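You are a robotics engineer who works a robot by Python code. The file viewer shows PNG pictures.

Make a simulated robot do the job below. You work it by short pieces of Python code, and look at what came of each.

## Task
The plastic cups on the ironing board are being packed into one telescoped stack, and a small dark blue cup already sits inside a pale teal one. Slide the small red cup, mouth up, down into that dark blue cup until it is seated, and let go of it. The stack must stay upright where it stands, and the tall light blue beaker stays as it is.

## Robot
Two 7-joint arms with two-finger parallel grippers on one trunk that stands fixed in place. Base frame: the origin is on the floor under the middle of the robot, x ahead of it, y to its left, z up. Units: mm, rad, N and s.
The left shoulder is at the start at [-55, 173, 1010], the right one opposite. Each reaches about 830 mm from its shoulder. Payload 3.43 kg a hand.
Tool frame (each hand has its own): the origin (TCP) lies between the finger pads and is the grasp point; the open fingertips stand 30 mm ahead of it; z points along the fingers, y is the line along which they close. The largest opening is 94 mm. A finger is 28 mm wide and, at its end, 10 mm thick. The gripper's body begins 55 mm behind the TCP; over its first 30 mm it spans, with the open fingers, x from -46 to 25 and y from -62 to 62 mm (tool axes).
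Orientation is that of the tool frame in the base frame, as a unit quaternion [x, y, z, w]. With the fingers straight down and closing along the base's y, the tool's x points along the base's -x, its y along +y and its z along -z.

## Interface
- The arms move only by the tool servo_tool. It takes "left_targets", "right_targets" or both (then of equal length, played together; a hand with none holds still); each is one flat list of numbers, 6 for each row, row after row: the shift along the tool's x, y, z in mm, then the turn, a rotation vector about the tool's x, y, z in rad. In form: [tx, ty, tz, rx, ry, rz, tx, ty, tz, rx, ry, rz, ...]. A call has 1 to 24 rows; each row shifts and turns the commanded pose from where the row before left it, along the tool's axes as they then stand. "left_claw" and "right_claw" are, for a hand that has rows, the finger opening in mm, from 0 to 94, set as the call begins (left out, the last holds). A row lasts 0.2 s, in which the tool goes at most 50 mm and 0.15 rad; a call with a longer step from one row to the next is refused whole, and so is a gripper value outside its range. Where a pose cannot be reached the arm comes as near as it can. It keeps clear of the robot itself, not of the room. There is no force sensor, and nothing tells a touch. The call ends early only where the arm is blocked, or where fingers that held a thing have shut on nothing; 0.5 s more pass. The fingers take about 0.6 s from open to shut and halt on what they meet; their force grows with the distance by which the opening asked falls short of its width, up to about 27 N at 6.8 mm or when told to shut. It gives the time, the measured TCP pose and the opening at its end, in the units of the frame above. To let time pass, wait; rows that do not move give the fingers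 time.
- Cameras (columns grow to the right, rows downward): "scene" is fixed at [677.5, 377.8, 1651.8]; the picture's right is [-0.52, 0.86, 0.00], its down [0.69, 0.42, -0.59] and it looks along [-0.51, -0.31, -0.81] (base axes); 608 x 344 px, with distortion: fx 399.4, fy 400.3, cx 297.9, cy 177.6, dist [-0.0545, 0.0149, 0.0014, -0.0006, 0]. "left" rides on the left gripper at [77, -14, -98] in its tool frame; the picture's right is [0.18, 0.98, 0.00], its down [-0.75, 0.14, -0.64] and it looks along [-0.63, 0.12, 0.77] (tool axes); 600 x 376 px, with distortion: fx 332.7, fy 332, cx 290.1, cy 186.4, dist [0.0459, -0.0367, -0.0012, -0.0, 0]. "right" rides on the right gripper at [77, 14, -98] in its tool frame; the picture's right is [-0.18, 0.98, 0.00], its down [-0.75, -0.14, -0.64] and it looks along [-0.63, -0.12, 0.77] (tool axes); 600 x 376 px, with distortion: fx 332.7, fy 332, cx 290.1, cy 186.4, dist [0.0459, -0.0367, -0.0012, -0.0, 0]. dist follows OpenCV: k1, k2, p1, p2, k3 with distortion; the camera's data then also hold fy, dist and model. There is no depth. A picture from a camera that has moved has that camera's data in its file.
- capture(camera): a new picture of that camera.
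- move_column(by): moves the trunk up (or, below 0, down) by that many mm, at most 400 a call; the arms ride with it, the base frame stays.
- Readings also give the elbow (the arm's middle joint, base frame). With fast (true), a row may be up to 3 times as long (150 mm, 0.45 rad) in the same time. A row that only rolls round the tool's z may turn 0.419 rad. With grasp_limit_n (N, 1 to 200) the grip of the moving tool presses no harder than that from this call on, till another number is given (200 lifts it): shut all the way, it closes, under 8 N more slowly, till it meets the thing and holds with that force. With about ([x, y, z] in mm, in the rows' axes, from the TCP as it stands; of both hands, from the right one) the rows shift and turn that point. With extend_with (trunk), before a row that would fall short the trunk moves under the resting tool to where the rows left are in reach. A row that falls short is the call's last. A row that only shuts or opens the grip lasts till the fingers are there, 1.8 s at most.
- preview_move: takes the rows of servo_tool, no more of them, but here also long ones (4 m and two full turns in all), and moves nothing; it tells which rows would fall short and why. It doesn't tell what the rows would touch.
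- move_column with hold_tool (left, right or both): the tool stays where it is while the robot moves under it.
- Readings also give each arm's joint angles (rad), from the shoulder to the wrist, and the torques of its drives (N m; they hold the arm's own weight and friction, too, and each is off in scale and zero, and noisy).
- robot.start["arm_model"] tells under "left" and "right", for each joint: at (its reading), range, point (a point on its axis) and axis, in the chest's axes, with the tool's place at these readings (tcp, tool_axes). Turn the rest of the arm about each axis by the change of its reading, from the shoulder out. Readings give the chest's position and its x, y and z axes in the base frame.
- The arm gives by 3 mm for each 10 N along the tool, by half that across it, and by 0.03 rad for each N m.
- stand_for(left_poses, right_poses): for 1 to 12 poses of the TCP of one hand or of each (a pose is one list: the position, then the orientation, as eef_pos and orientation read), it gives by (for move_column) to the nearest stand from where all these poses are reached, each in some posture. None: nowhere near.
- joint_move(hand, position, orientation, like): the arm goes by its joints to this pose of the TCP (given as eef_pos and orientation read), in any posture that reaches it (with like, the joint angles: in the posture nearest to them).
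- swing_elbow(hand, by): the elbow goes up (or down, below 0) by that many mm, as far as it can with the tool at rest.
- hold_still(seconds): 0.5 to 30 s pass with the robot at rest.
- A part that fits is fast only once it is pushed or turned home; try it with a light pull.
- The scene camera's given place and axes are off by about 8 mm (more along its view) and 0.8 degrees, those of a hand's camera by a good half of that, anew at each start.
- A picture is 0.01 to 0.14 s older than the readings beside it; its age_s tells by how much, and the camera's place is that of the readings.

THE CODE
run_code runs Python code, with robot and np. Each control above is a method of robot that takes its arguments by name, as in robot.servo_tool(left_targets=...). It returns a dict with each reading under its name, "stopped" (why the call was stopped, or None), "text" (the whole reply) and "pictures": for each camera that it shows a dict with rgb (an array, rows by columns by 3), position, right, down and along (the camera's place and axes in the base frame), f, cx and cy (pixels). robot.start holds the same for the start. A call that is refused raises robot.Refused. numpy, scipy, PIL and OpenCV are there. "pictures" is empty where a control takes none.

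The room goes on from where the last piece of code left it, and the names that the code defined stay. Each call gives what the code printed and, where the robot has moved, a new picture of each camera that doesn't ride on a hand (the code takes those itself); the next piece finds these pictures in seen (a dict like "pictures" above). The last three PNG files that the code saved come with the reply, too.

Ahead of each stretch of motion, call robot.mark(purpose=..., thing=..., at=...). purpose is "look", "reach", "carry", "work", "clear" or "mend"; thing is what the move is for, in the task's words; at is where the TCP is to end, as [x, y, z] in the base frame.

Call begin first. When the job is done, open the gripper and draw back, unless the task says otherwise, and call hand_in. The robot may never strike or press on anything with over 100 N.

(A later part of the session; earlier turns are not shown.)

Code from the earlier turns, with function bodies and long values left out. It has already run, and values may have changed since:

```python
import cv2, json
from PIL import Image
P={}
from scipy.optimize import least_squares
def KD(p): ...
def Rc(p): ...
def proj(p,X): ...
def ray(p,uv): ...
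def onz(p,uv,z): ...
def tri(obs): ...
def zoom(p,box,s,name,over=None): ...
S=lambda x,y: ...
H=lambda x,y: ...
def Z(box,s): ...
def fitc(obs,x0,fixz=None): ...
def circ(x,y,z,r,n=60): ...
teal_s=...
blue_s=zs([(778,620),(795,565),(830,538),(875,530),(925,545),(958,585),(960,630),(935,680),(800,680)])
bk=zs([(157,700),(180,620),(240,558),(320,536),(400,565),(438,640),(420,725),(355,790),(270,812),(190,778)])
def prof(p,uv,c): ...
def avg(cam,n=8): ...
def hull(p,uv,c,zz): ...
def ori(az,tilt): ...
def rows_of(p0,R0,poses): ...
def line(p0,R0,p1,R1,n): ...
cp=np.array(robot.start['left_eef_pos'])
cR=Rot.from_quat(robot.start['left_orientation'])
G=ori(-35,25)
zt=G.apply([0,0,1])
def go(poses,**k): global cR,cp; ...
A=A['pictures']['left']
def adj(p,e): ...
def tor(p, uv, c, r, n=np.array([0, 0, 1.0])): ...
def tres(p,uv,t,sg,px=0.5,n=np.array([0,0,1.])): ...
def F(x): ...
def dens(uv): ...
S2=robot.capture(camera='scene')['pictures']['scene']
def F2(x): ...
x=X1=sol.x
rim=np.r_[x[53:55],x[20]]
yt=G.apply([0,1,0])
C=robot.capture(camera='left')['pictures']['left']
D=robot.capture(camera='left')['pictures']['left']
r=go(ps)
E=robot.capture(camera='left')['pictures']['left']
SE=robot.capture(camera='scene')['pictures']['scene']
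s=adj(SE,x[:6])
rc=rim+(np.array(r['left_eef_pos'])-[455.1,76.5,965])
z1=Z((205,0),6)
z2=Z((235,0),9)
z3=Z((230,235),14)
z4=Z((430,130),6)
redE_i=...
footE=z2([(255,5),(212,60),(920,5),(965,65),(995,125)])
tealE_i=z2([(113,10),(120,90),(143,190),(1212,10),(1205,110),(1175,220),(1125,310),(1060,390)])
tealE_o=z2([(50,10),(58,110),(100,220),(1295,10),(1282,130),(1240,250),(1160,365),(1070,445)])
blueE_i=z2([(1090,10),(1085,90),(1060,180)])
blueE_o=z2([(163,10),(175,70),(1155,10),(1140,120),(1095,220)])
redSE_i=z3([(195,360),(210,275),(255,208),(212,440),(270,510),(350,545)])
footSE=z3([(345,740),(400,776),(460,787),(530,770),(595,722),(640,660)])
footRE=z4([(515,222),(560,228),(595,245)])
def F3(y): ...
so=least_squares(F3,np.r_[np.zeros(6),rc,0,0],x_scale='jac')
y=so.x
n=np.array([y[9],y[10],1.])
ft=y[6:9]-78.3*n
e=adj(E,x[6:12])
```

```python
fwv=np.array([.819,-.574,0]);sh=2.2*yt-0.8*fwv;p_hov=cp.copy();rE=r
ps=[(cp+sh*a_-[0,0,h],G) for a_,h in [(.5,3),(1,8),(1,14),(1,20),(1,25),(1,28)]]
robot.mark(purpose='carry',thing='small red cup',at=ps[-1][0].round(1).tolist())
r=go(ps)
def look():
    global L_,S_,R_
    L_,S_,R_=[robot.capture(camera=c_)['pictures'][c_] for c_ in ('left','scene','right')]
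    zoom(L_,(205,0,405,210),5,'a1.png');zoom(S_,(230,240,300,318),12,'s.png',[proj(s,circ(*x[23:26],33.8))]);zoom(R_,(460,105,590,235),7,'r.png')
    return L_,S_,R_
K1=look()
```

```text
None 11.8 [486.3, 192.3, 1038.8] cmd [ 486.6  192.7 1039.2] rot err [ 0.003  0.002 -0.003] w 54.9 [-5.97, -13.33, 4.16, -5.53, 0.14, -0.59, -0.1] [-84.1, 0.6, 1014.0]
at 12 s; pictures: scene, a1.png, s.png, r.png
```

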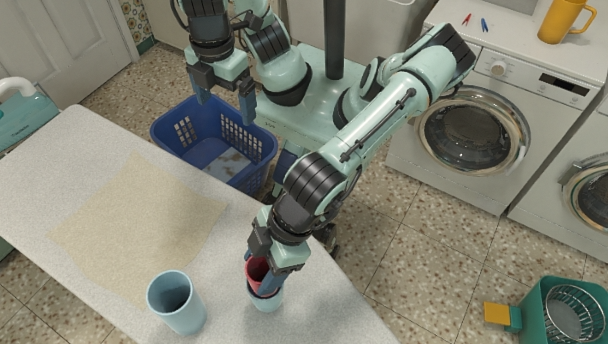

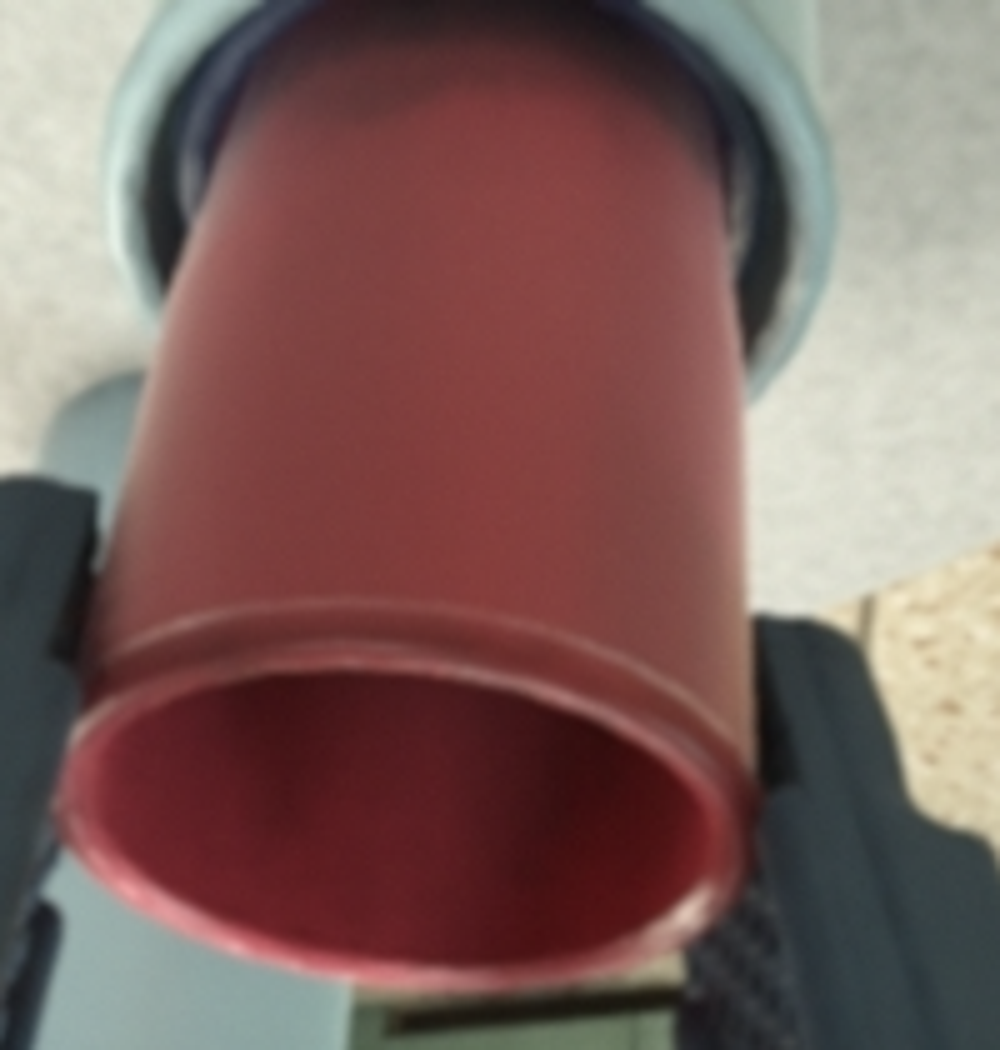

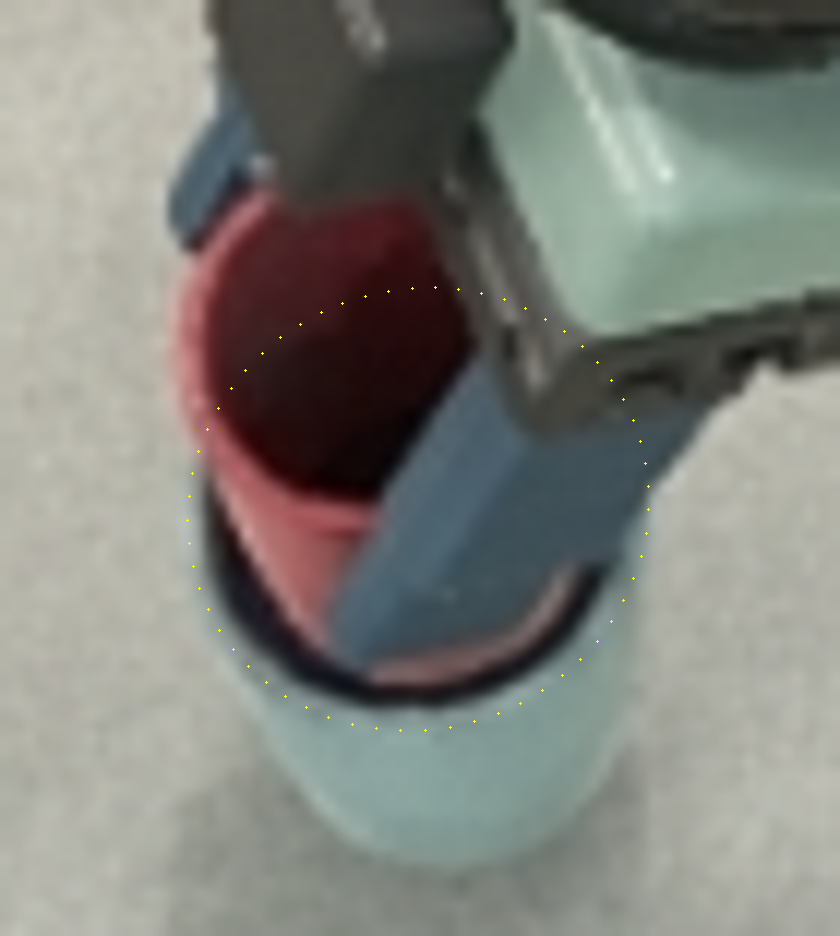

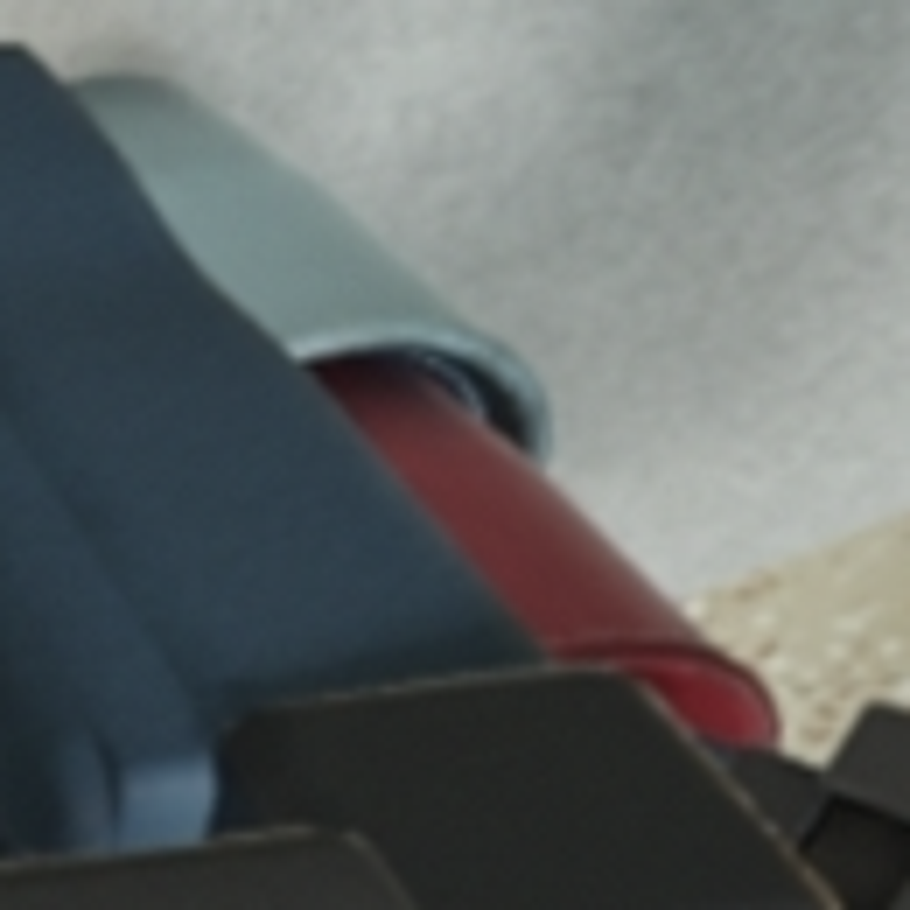

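```python
ps=[(cp-[0,0,h],G) for h in [3,6.5,9.5,12]]
robot.mark(purpose='work',thing='small red cup',at=ps[-1][0].round(1).tolist())
r=go(ps);K2=look()
def shift(p,q,box):
    g=lambda u:cv2.cvtColor(u['rgb'],cv2.COLOR_RGB2GRAY)[box[1]:box[3],box[0]:box[2]].astype(np.float32)
    W=np.eye(2,3,dtype=np.float32);cc,W=cv2.findTransformECC(g(p),g(q),W,cv2.MOTION_TRANSLATION);return W[:,2].round(2),round(cc,3)
print('cup in hand',shift(K1[0],K2[0],(235,112,335,150)),'teal R',shift(K1[2],K2[2],(490,115,545,152)),'red rim R',shift(K1[2],K2[2],(558,185,580,205)))
```

```text
None 13.0 [487.2, 192.9, 1035.4] cmd [ 486.6  192.7 1027.2] rot err [ 0.004 -0.011 -0.001] w 55.4 [-3.22, -6.69, 1.4, 1.35, 0.05, 0.75, -0.11] [-84.4, -0.2, 1014.2]
cup in hand (array([-0.04,  6.35], dtype=float32), 0.975) teal R (array([-1.35,  0.55], dtype=float32), 0.862) red rim R (array([-2.07, -0.85], dtype=float32), 0.981)
at 13 s; pictures: scene, a1.png, s.png, r.png
```

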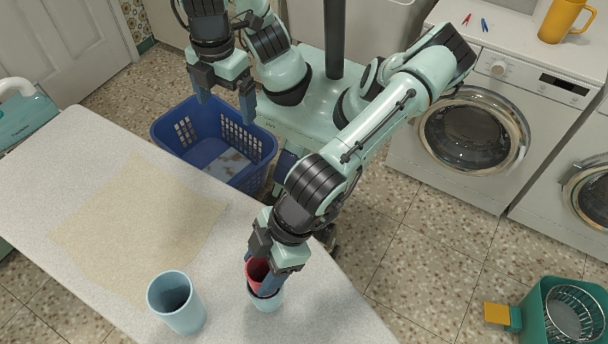

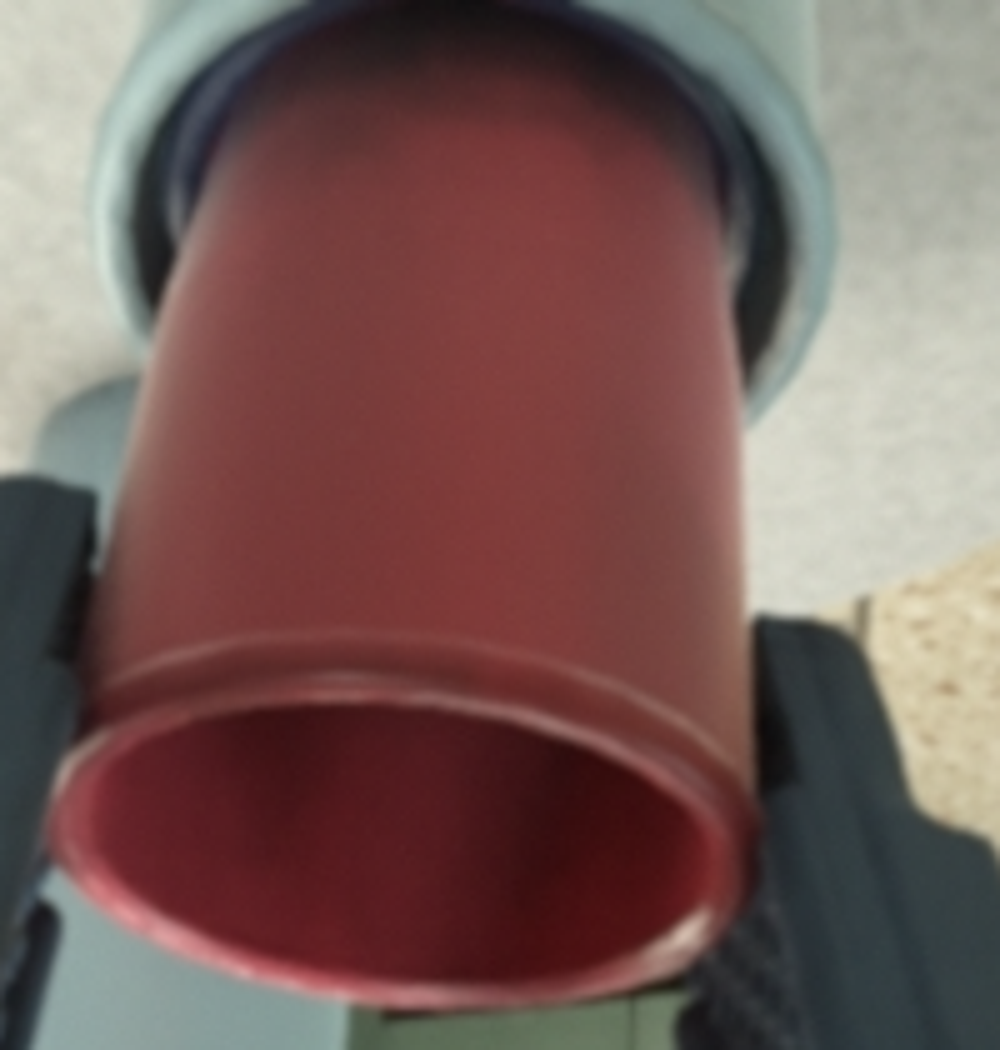

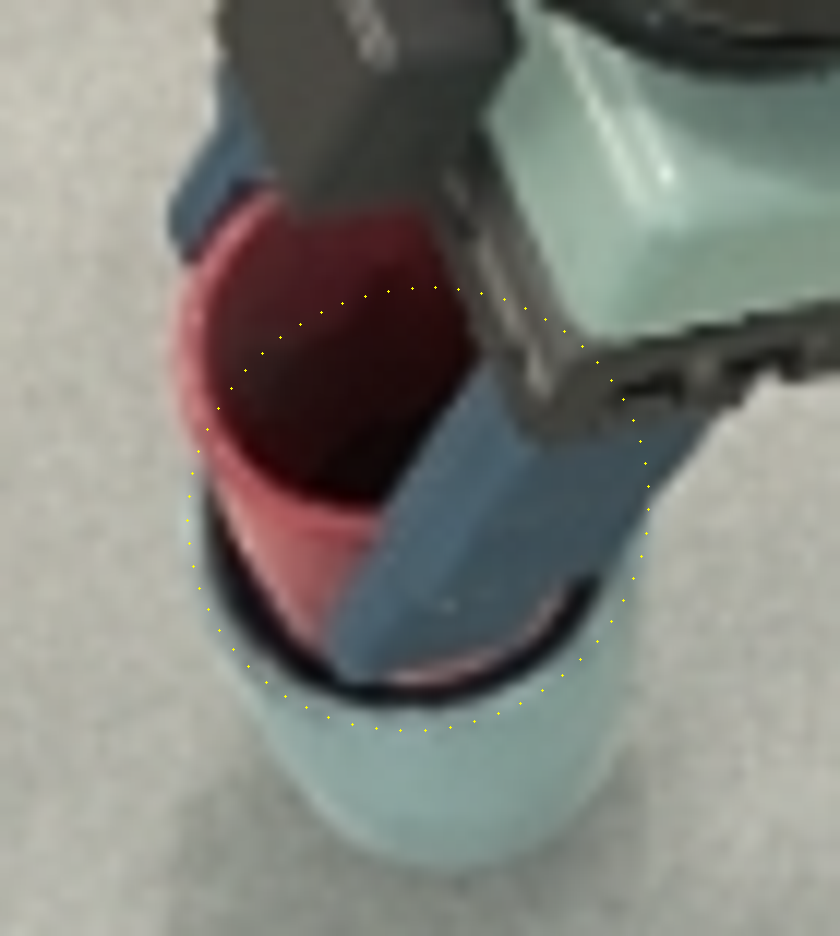

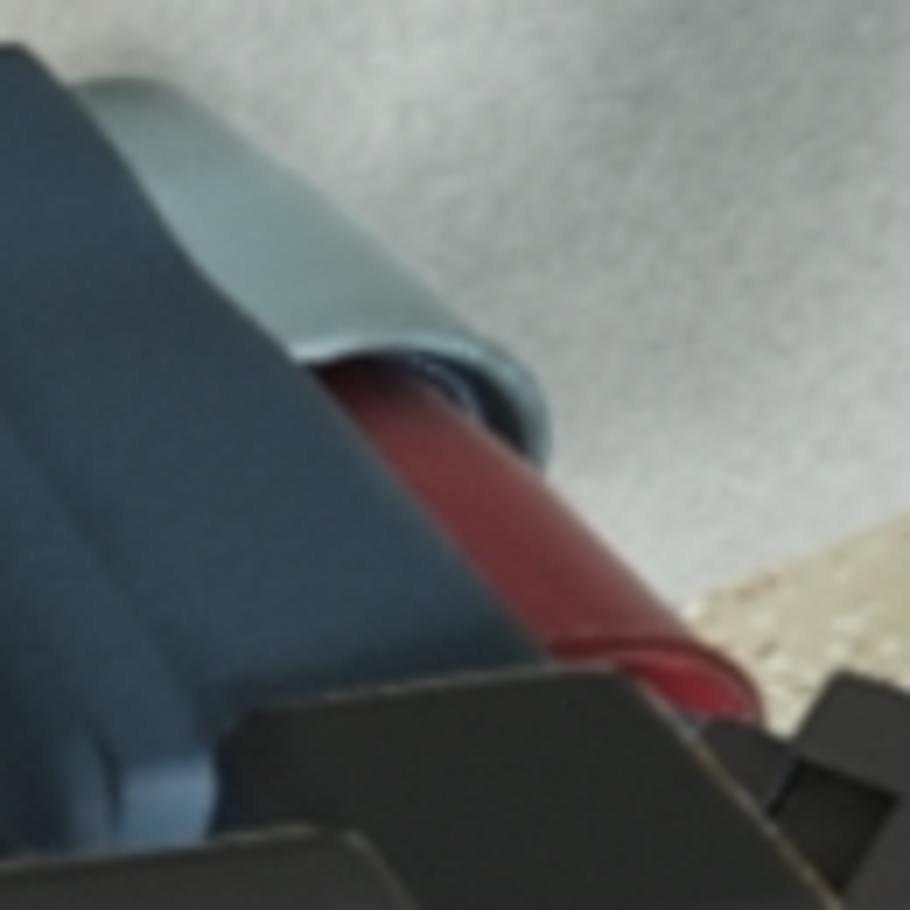

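```python
def br(p,g=.5):
    q=dict(p);q['rgb']=(255*(p['rgb']/255.)**g).astype(np.uint8);return q
La=avg('left',6)
zoom(br(La),(215,0,380,100),8,'a1.png')
zoom(br(S2,.45),(242,260,288,305),22,'s.png')
zoom(br(A,.45),(435,140,570,205),9,'a2.png')
```

```text
at 13 s; pictures: a1.png, s.png, a2.png
```

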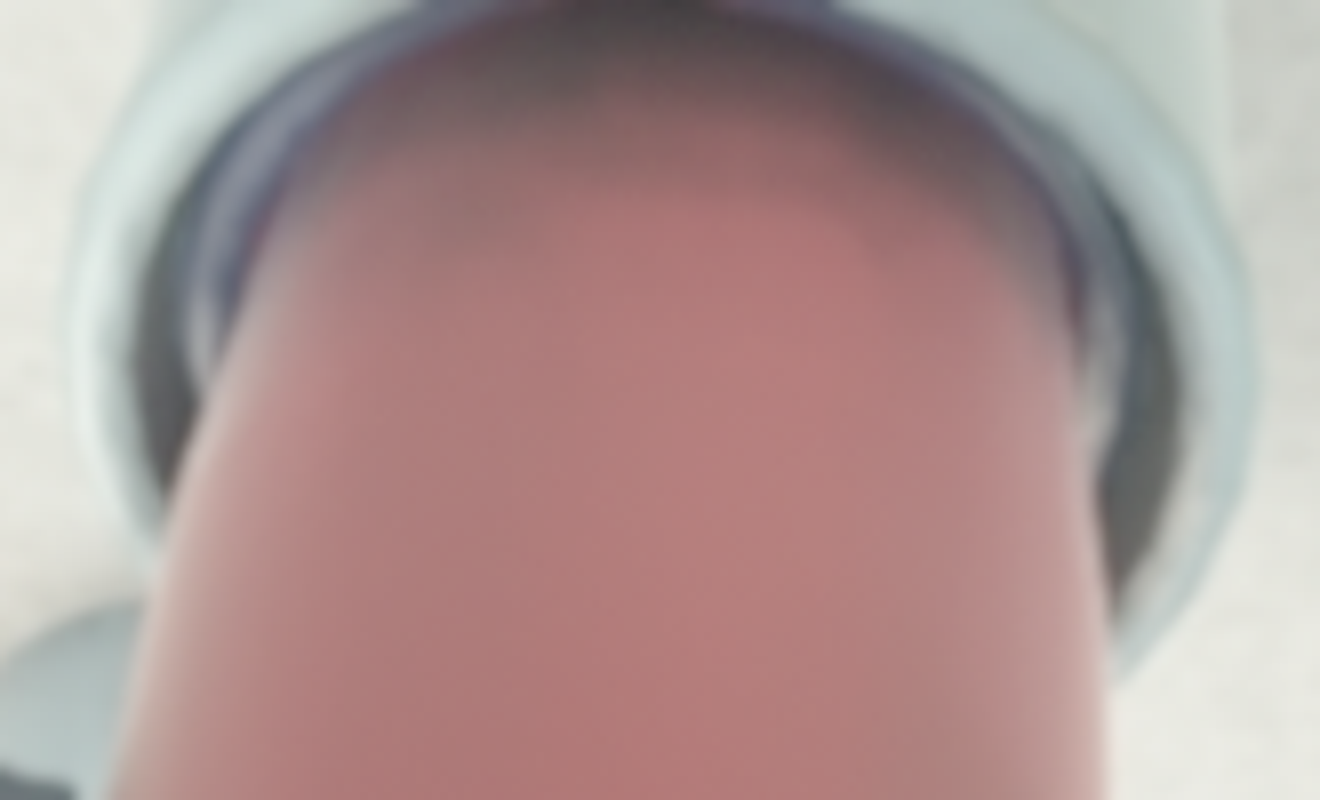

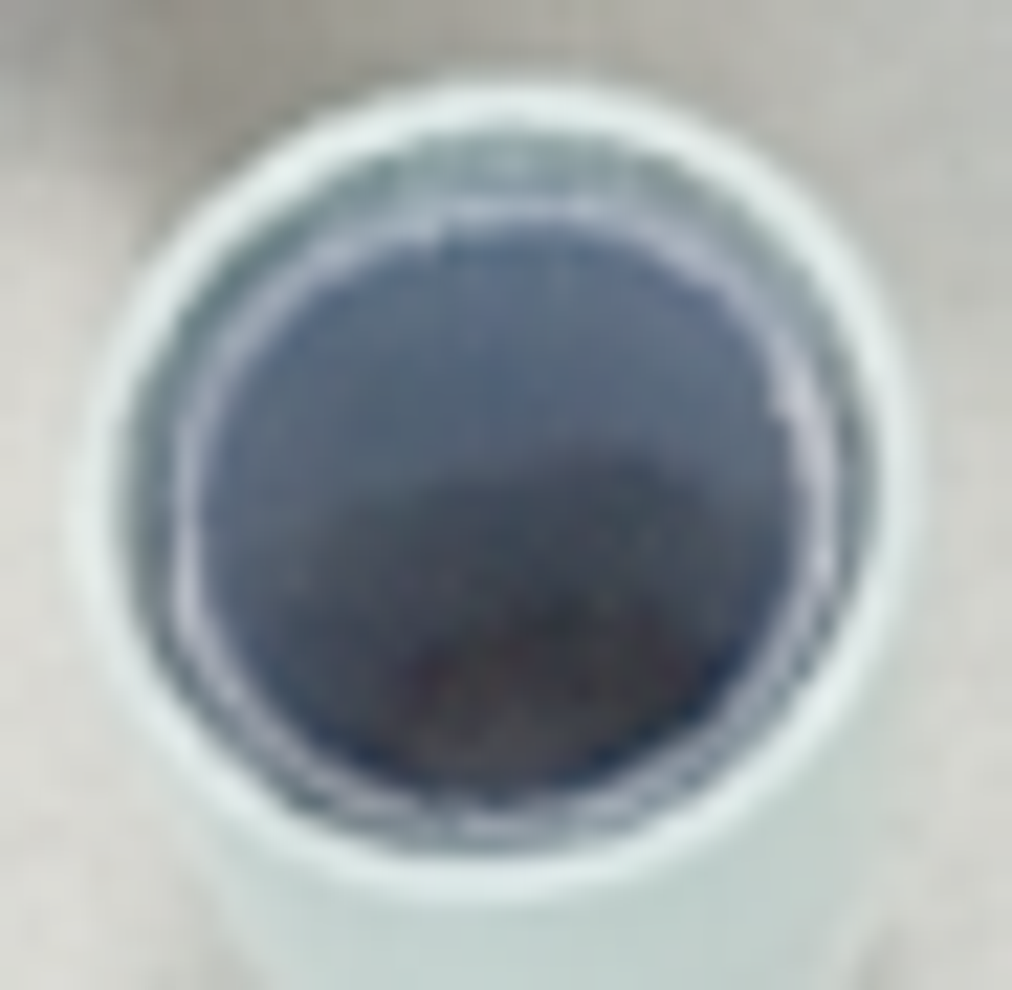

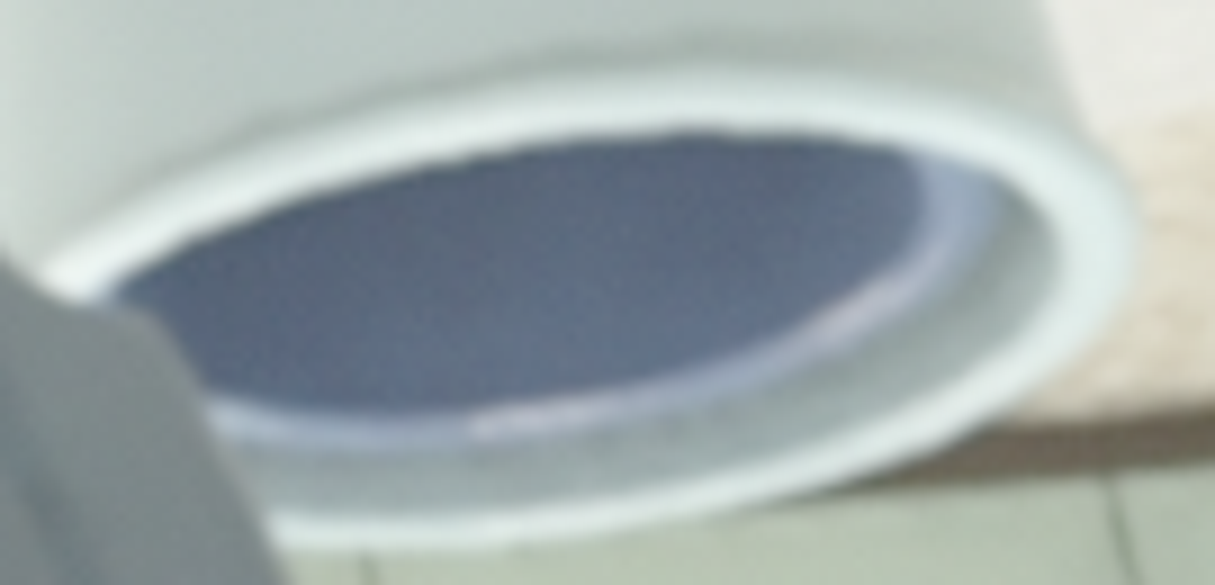

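```python
end=cp+[0,0,7]-110*zt+[0,0,15]
robot.mark(purpose='clear',thing='small red cup',at=end.round(1).tolist())
r=go([(cp+[0,0,6.5],G)])
r=go([(cp,G)],left_claw=84)
K3=look();zoom(K3[0],(0,0,600,376),2,'a1.png')
if r['left_width']>78:
    r=go(line(cp,cR,end,G,7))
L_,S_,R_=[robot.capture(camera=c_)['pictures'][c_] for c_ in ('left','scene','right')]
zoom(L_,(0,0,600,376),2,'l.png');zoom(S_,(120,200,340,344),6,'s.png',[proj(s,circ(*x[23:26],33.8)),bk]);zoom(R_,(460,105,600,245),7,'r.png')
```

```text
None 13.6 [487.4, 193.0, 1035.2] cmd [ 486.6  192.7 1033.7] rot err [ 0.005 -0.005  0.001] w 55.1 [-5.94, -10.97, 3.12, -4.11, 0.14, 0.08, -0.06] [-84.0, -0.1, 1014.0]
None 14.4 [486.3, 191.5, 1032.1] cmd [ 486.6  192.7 1033.7] rot err [ 0.001  0.003 -0.001] w 84.1 [-6.0, -13.08, 4.32, -5.9, 0.22, -0.38, -0.1] [-83.2, -0.6, 1015.2]
None 16.9 [447.5, 219.4, 1147.0] cmd [ 448.5  219.4 1148.9] rot err [ 0.001  0.003 -0.001] w 84.1 [-5.98, -11.7, 3.41, -6.11, 0.16, -0.37, -0.09] [-83.2, -0.6, 1015.3]
at 17 s; pictures: scene, l.png, s.png, r.png
```

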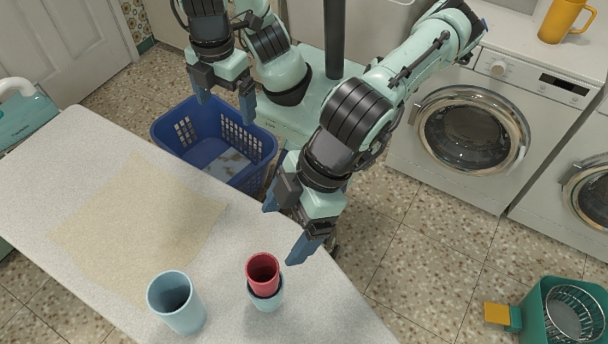

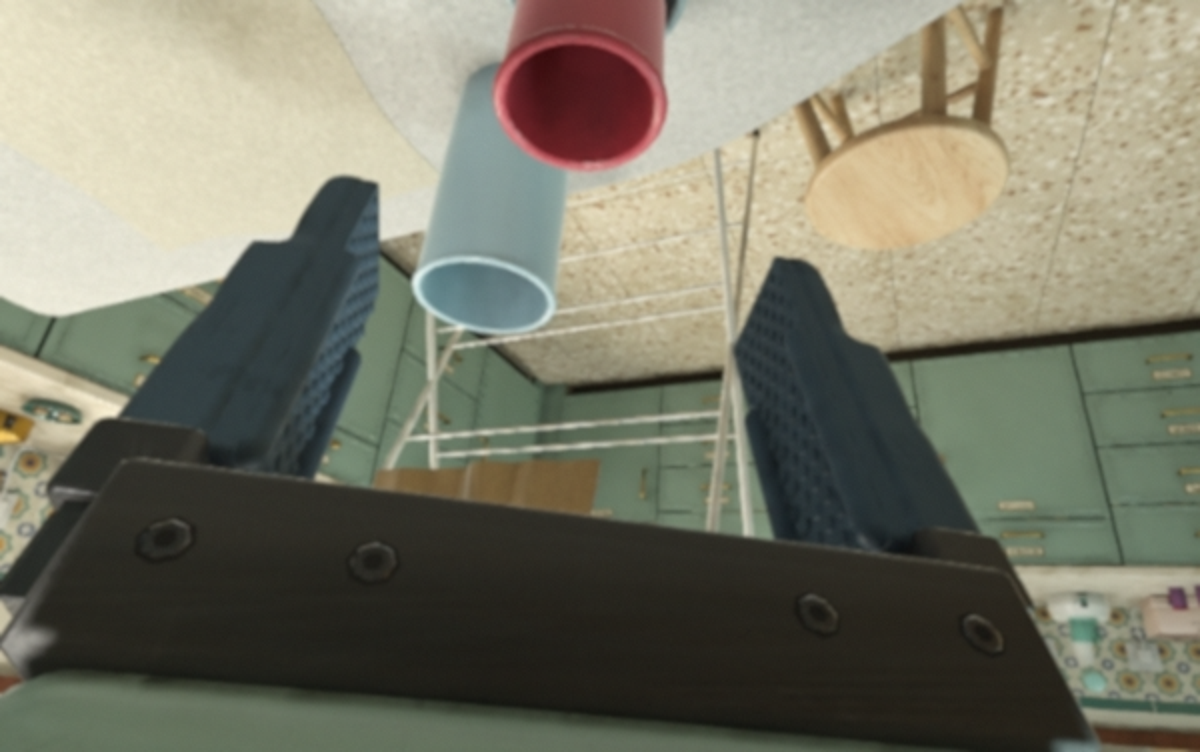

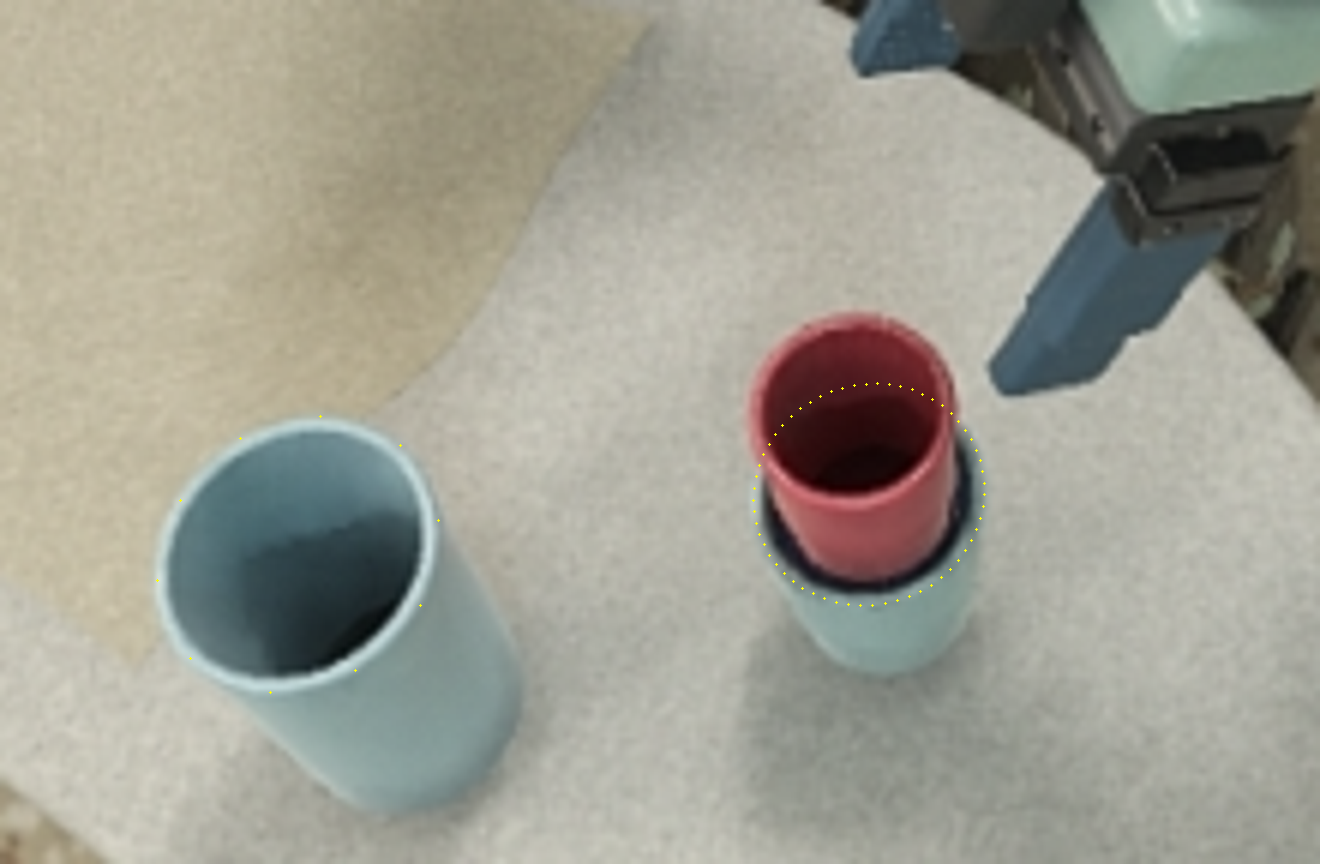

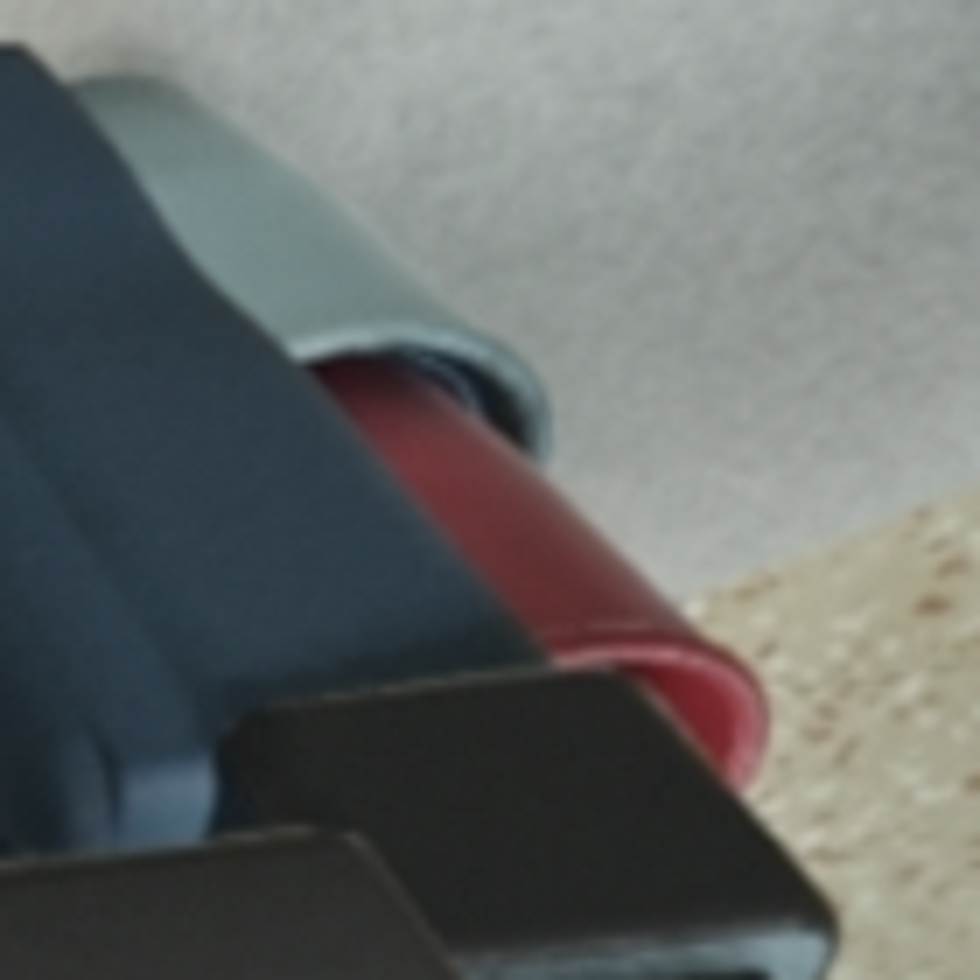

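```python
uS=Z((120,200),6)([(749,412),(765,360),(805,322),(858,310),(912,325),(947,362),(957,405),(940,460),(895,497),(845,506),(795,490),(762,456)])
uL=Z((0,0),2)([(494,95),(505,130),(540,160),(585,171),(630,161),(659,134),(668,100)])
uR=Z((460,105),7)([(715,652),(757,685),(770,725),(762,770)])
def F4(c):
    t=np.r_[c,x[21:23]];return np.concatenate([tres(s,uS,t,1),tres(adj(L_,x[6:12]),uL,t,1,2),tres(adj(R_,x[12:18]),uR,t,1,1)])
so=least_squares(F4,[489,187,1028]);print(so.x,so.fun.round(1),'blue',x[28:31],'depth below blue top',x[30]+1.5-(so.x[2]-78.3),'lean deg',np.degrees(np.linalg.norm(so.x[:2]-x[28:30])/(so.x[2]-x[30])))
zoom(br(K3[0],.6),(205,0,405,215),5,'a1.png')
```

```text
[ 489.02   187.694 1029.799] [-0.1 -0.   0.4 -0.  -0.1 -0.1 -0.1  0.1 -0.1 -0.5 -1.  -0.8 -0.8 -0.7 -0.4 -0.1  0.4  0.9  1.4 -1.3 -1.2 -0.9 -0.4] blue [489.182 187.429 962.593] depth below blue top 12.594411830477384 lean deg 0.26476576129000995
at 17 s; pictures: a1.png
```

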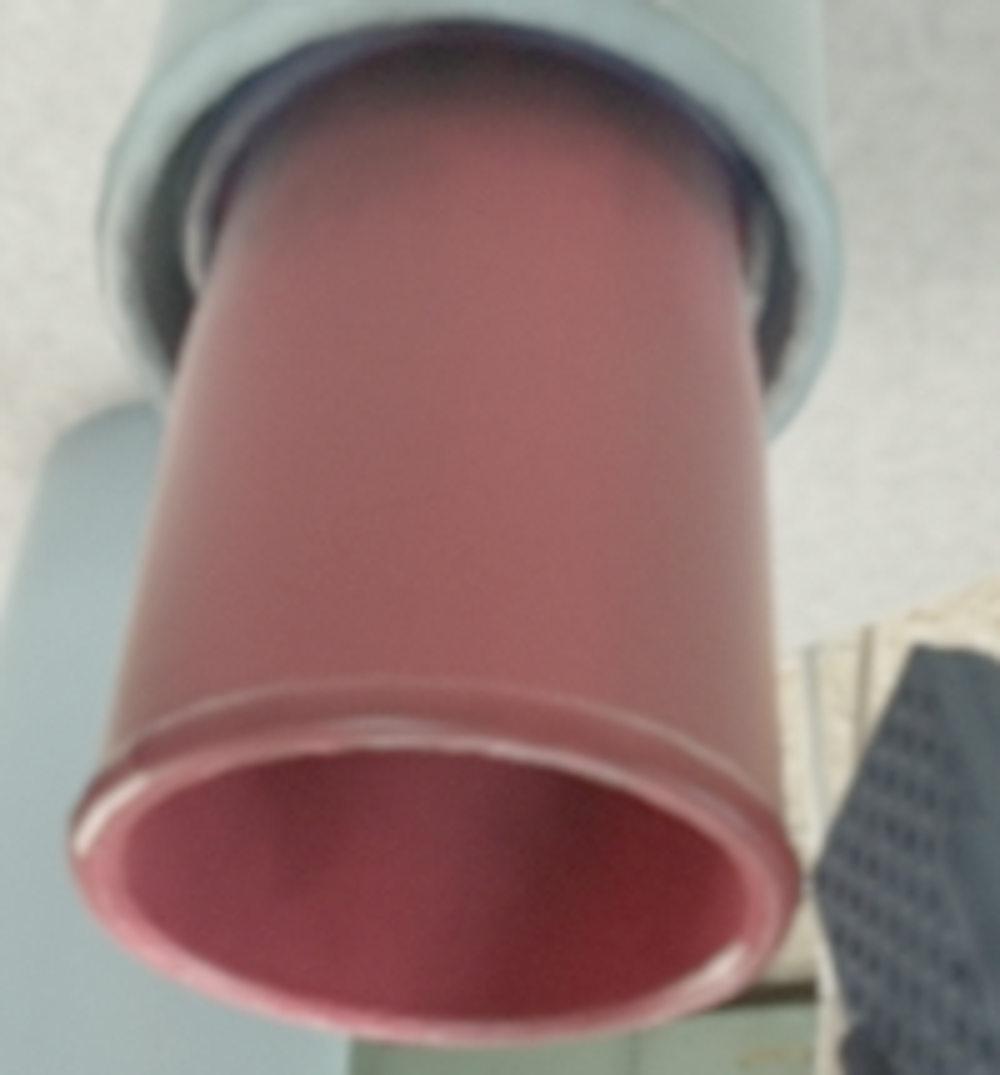

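Request:
hand_in()

```text
Handed in.
```

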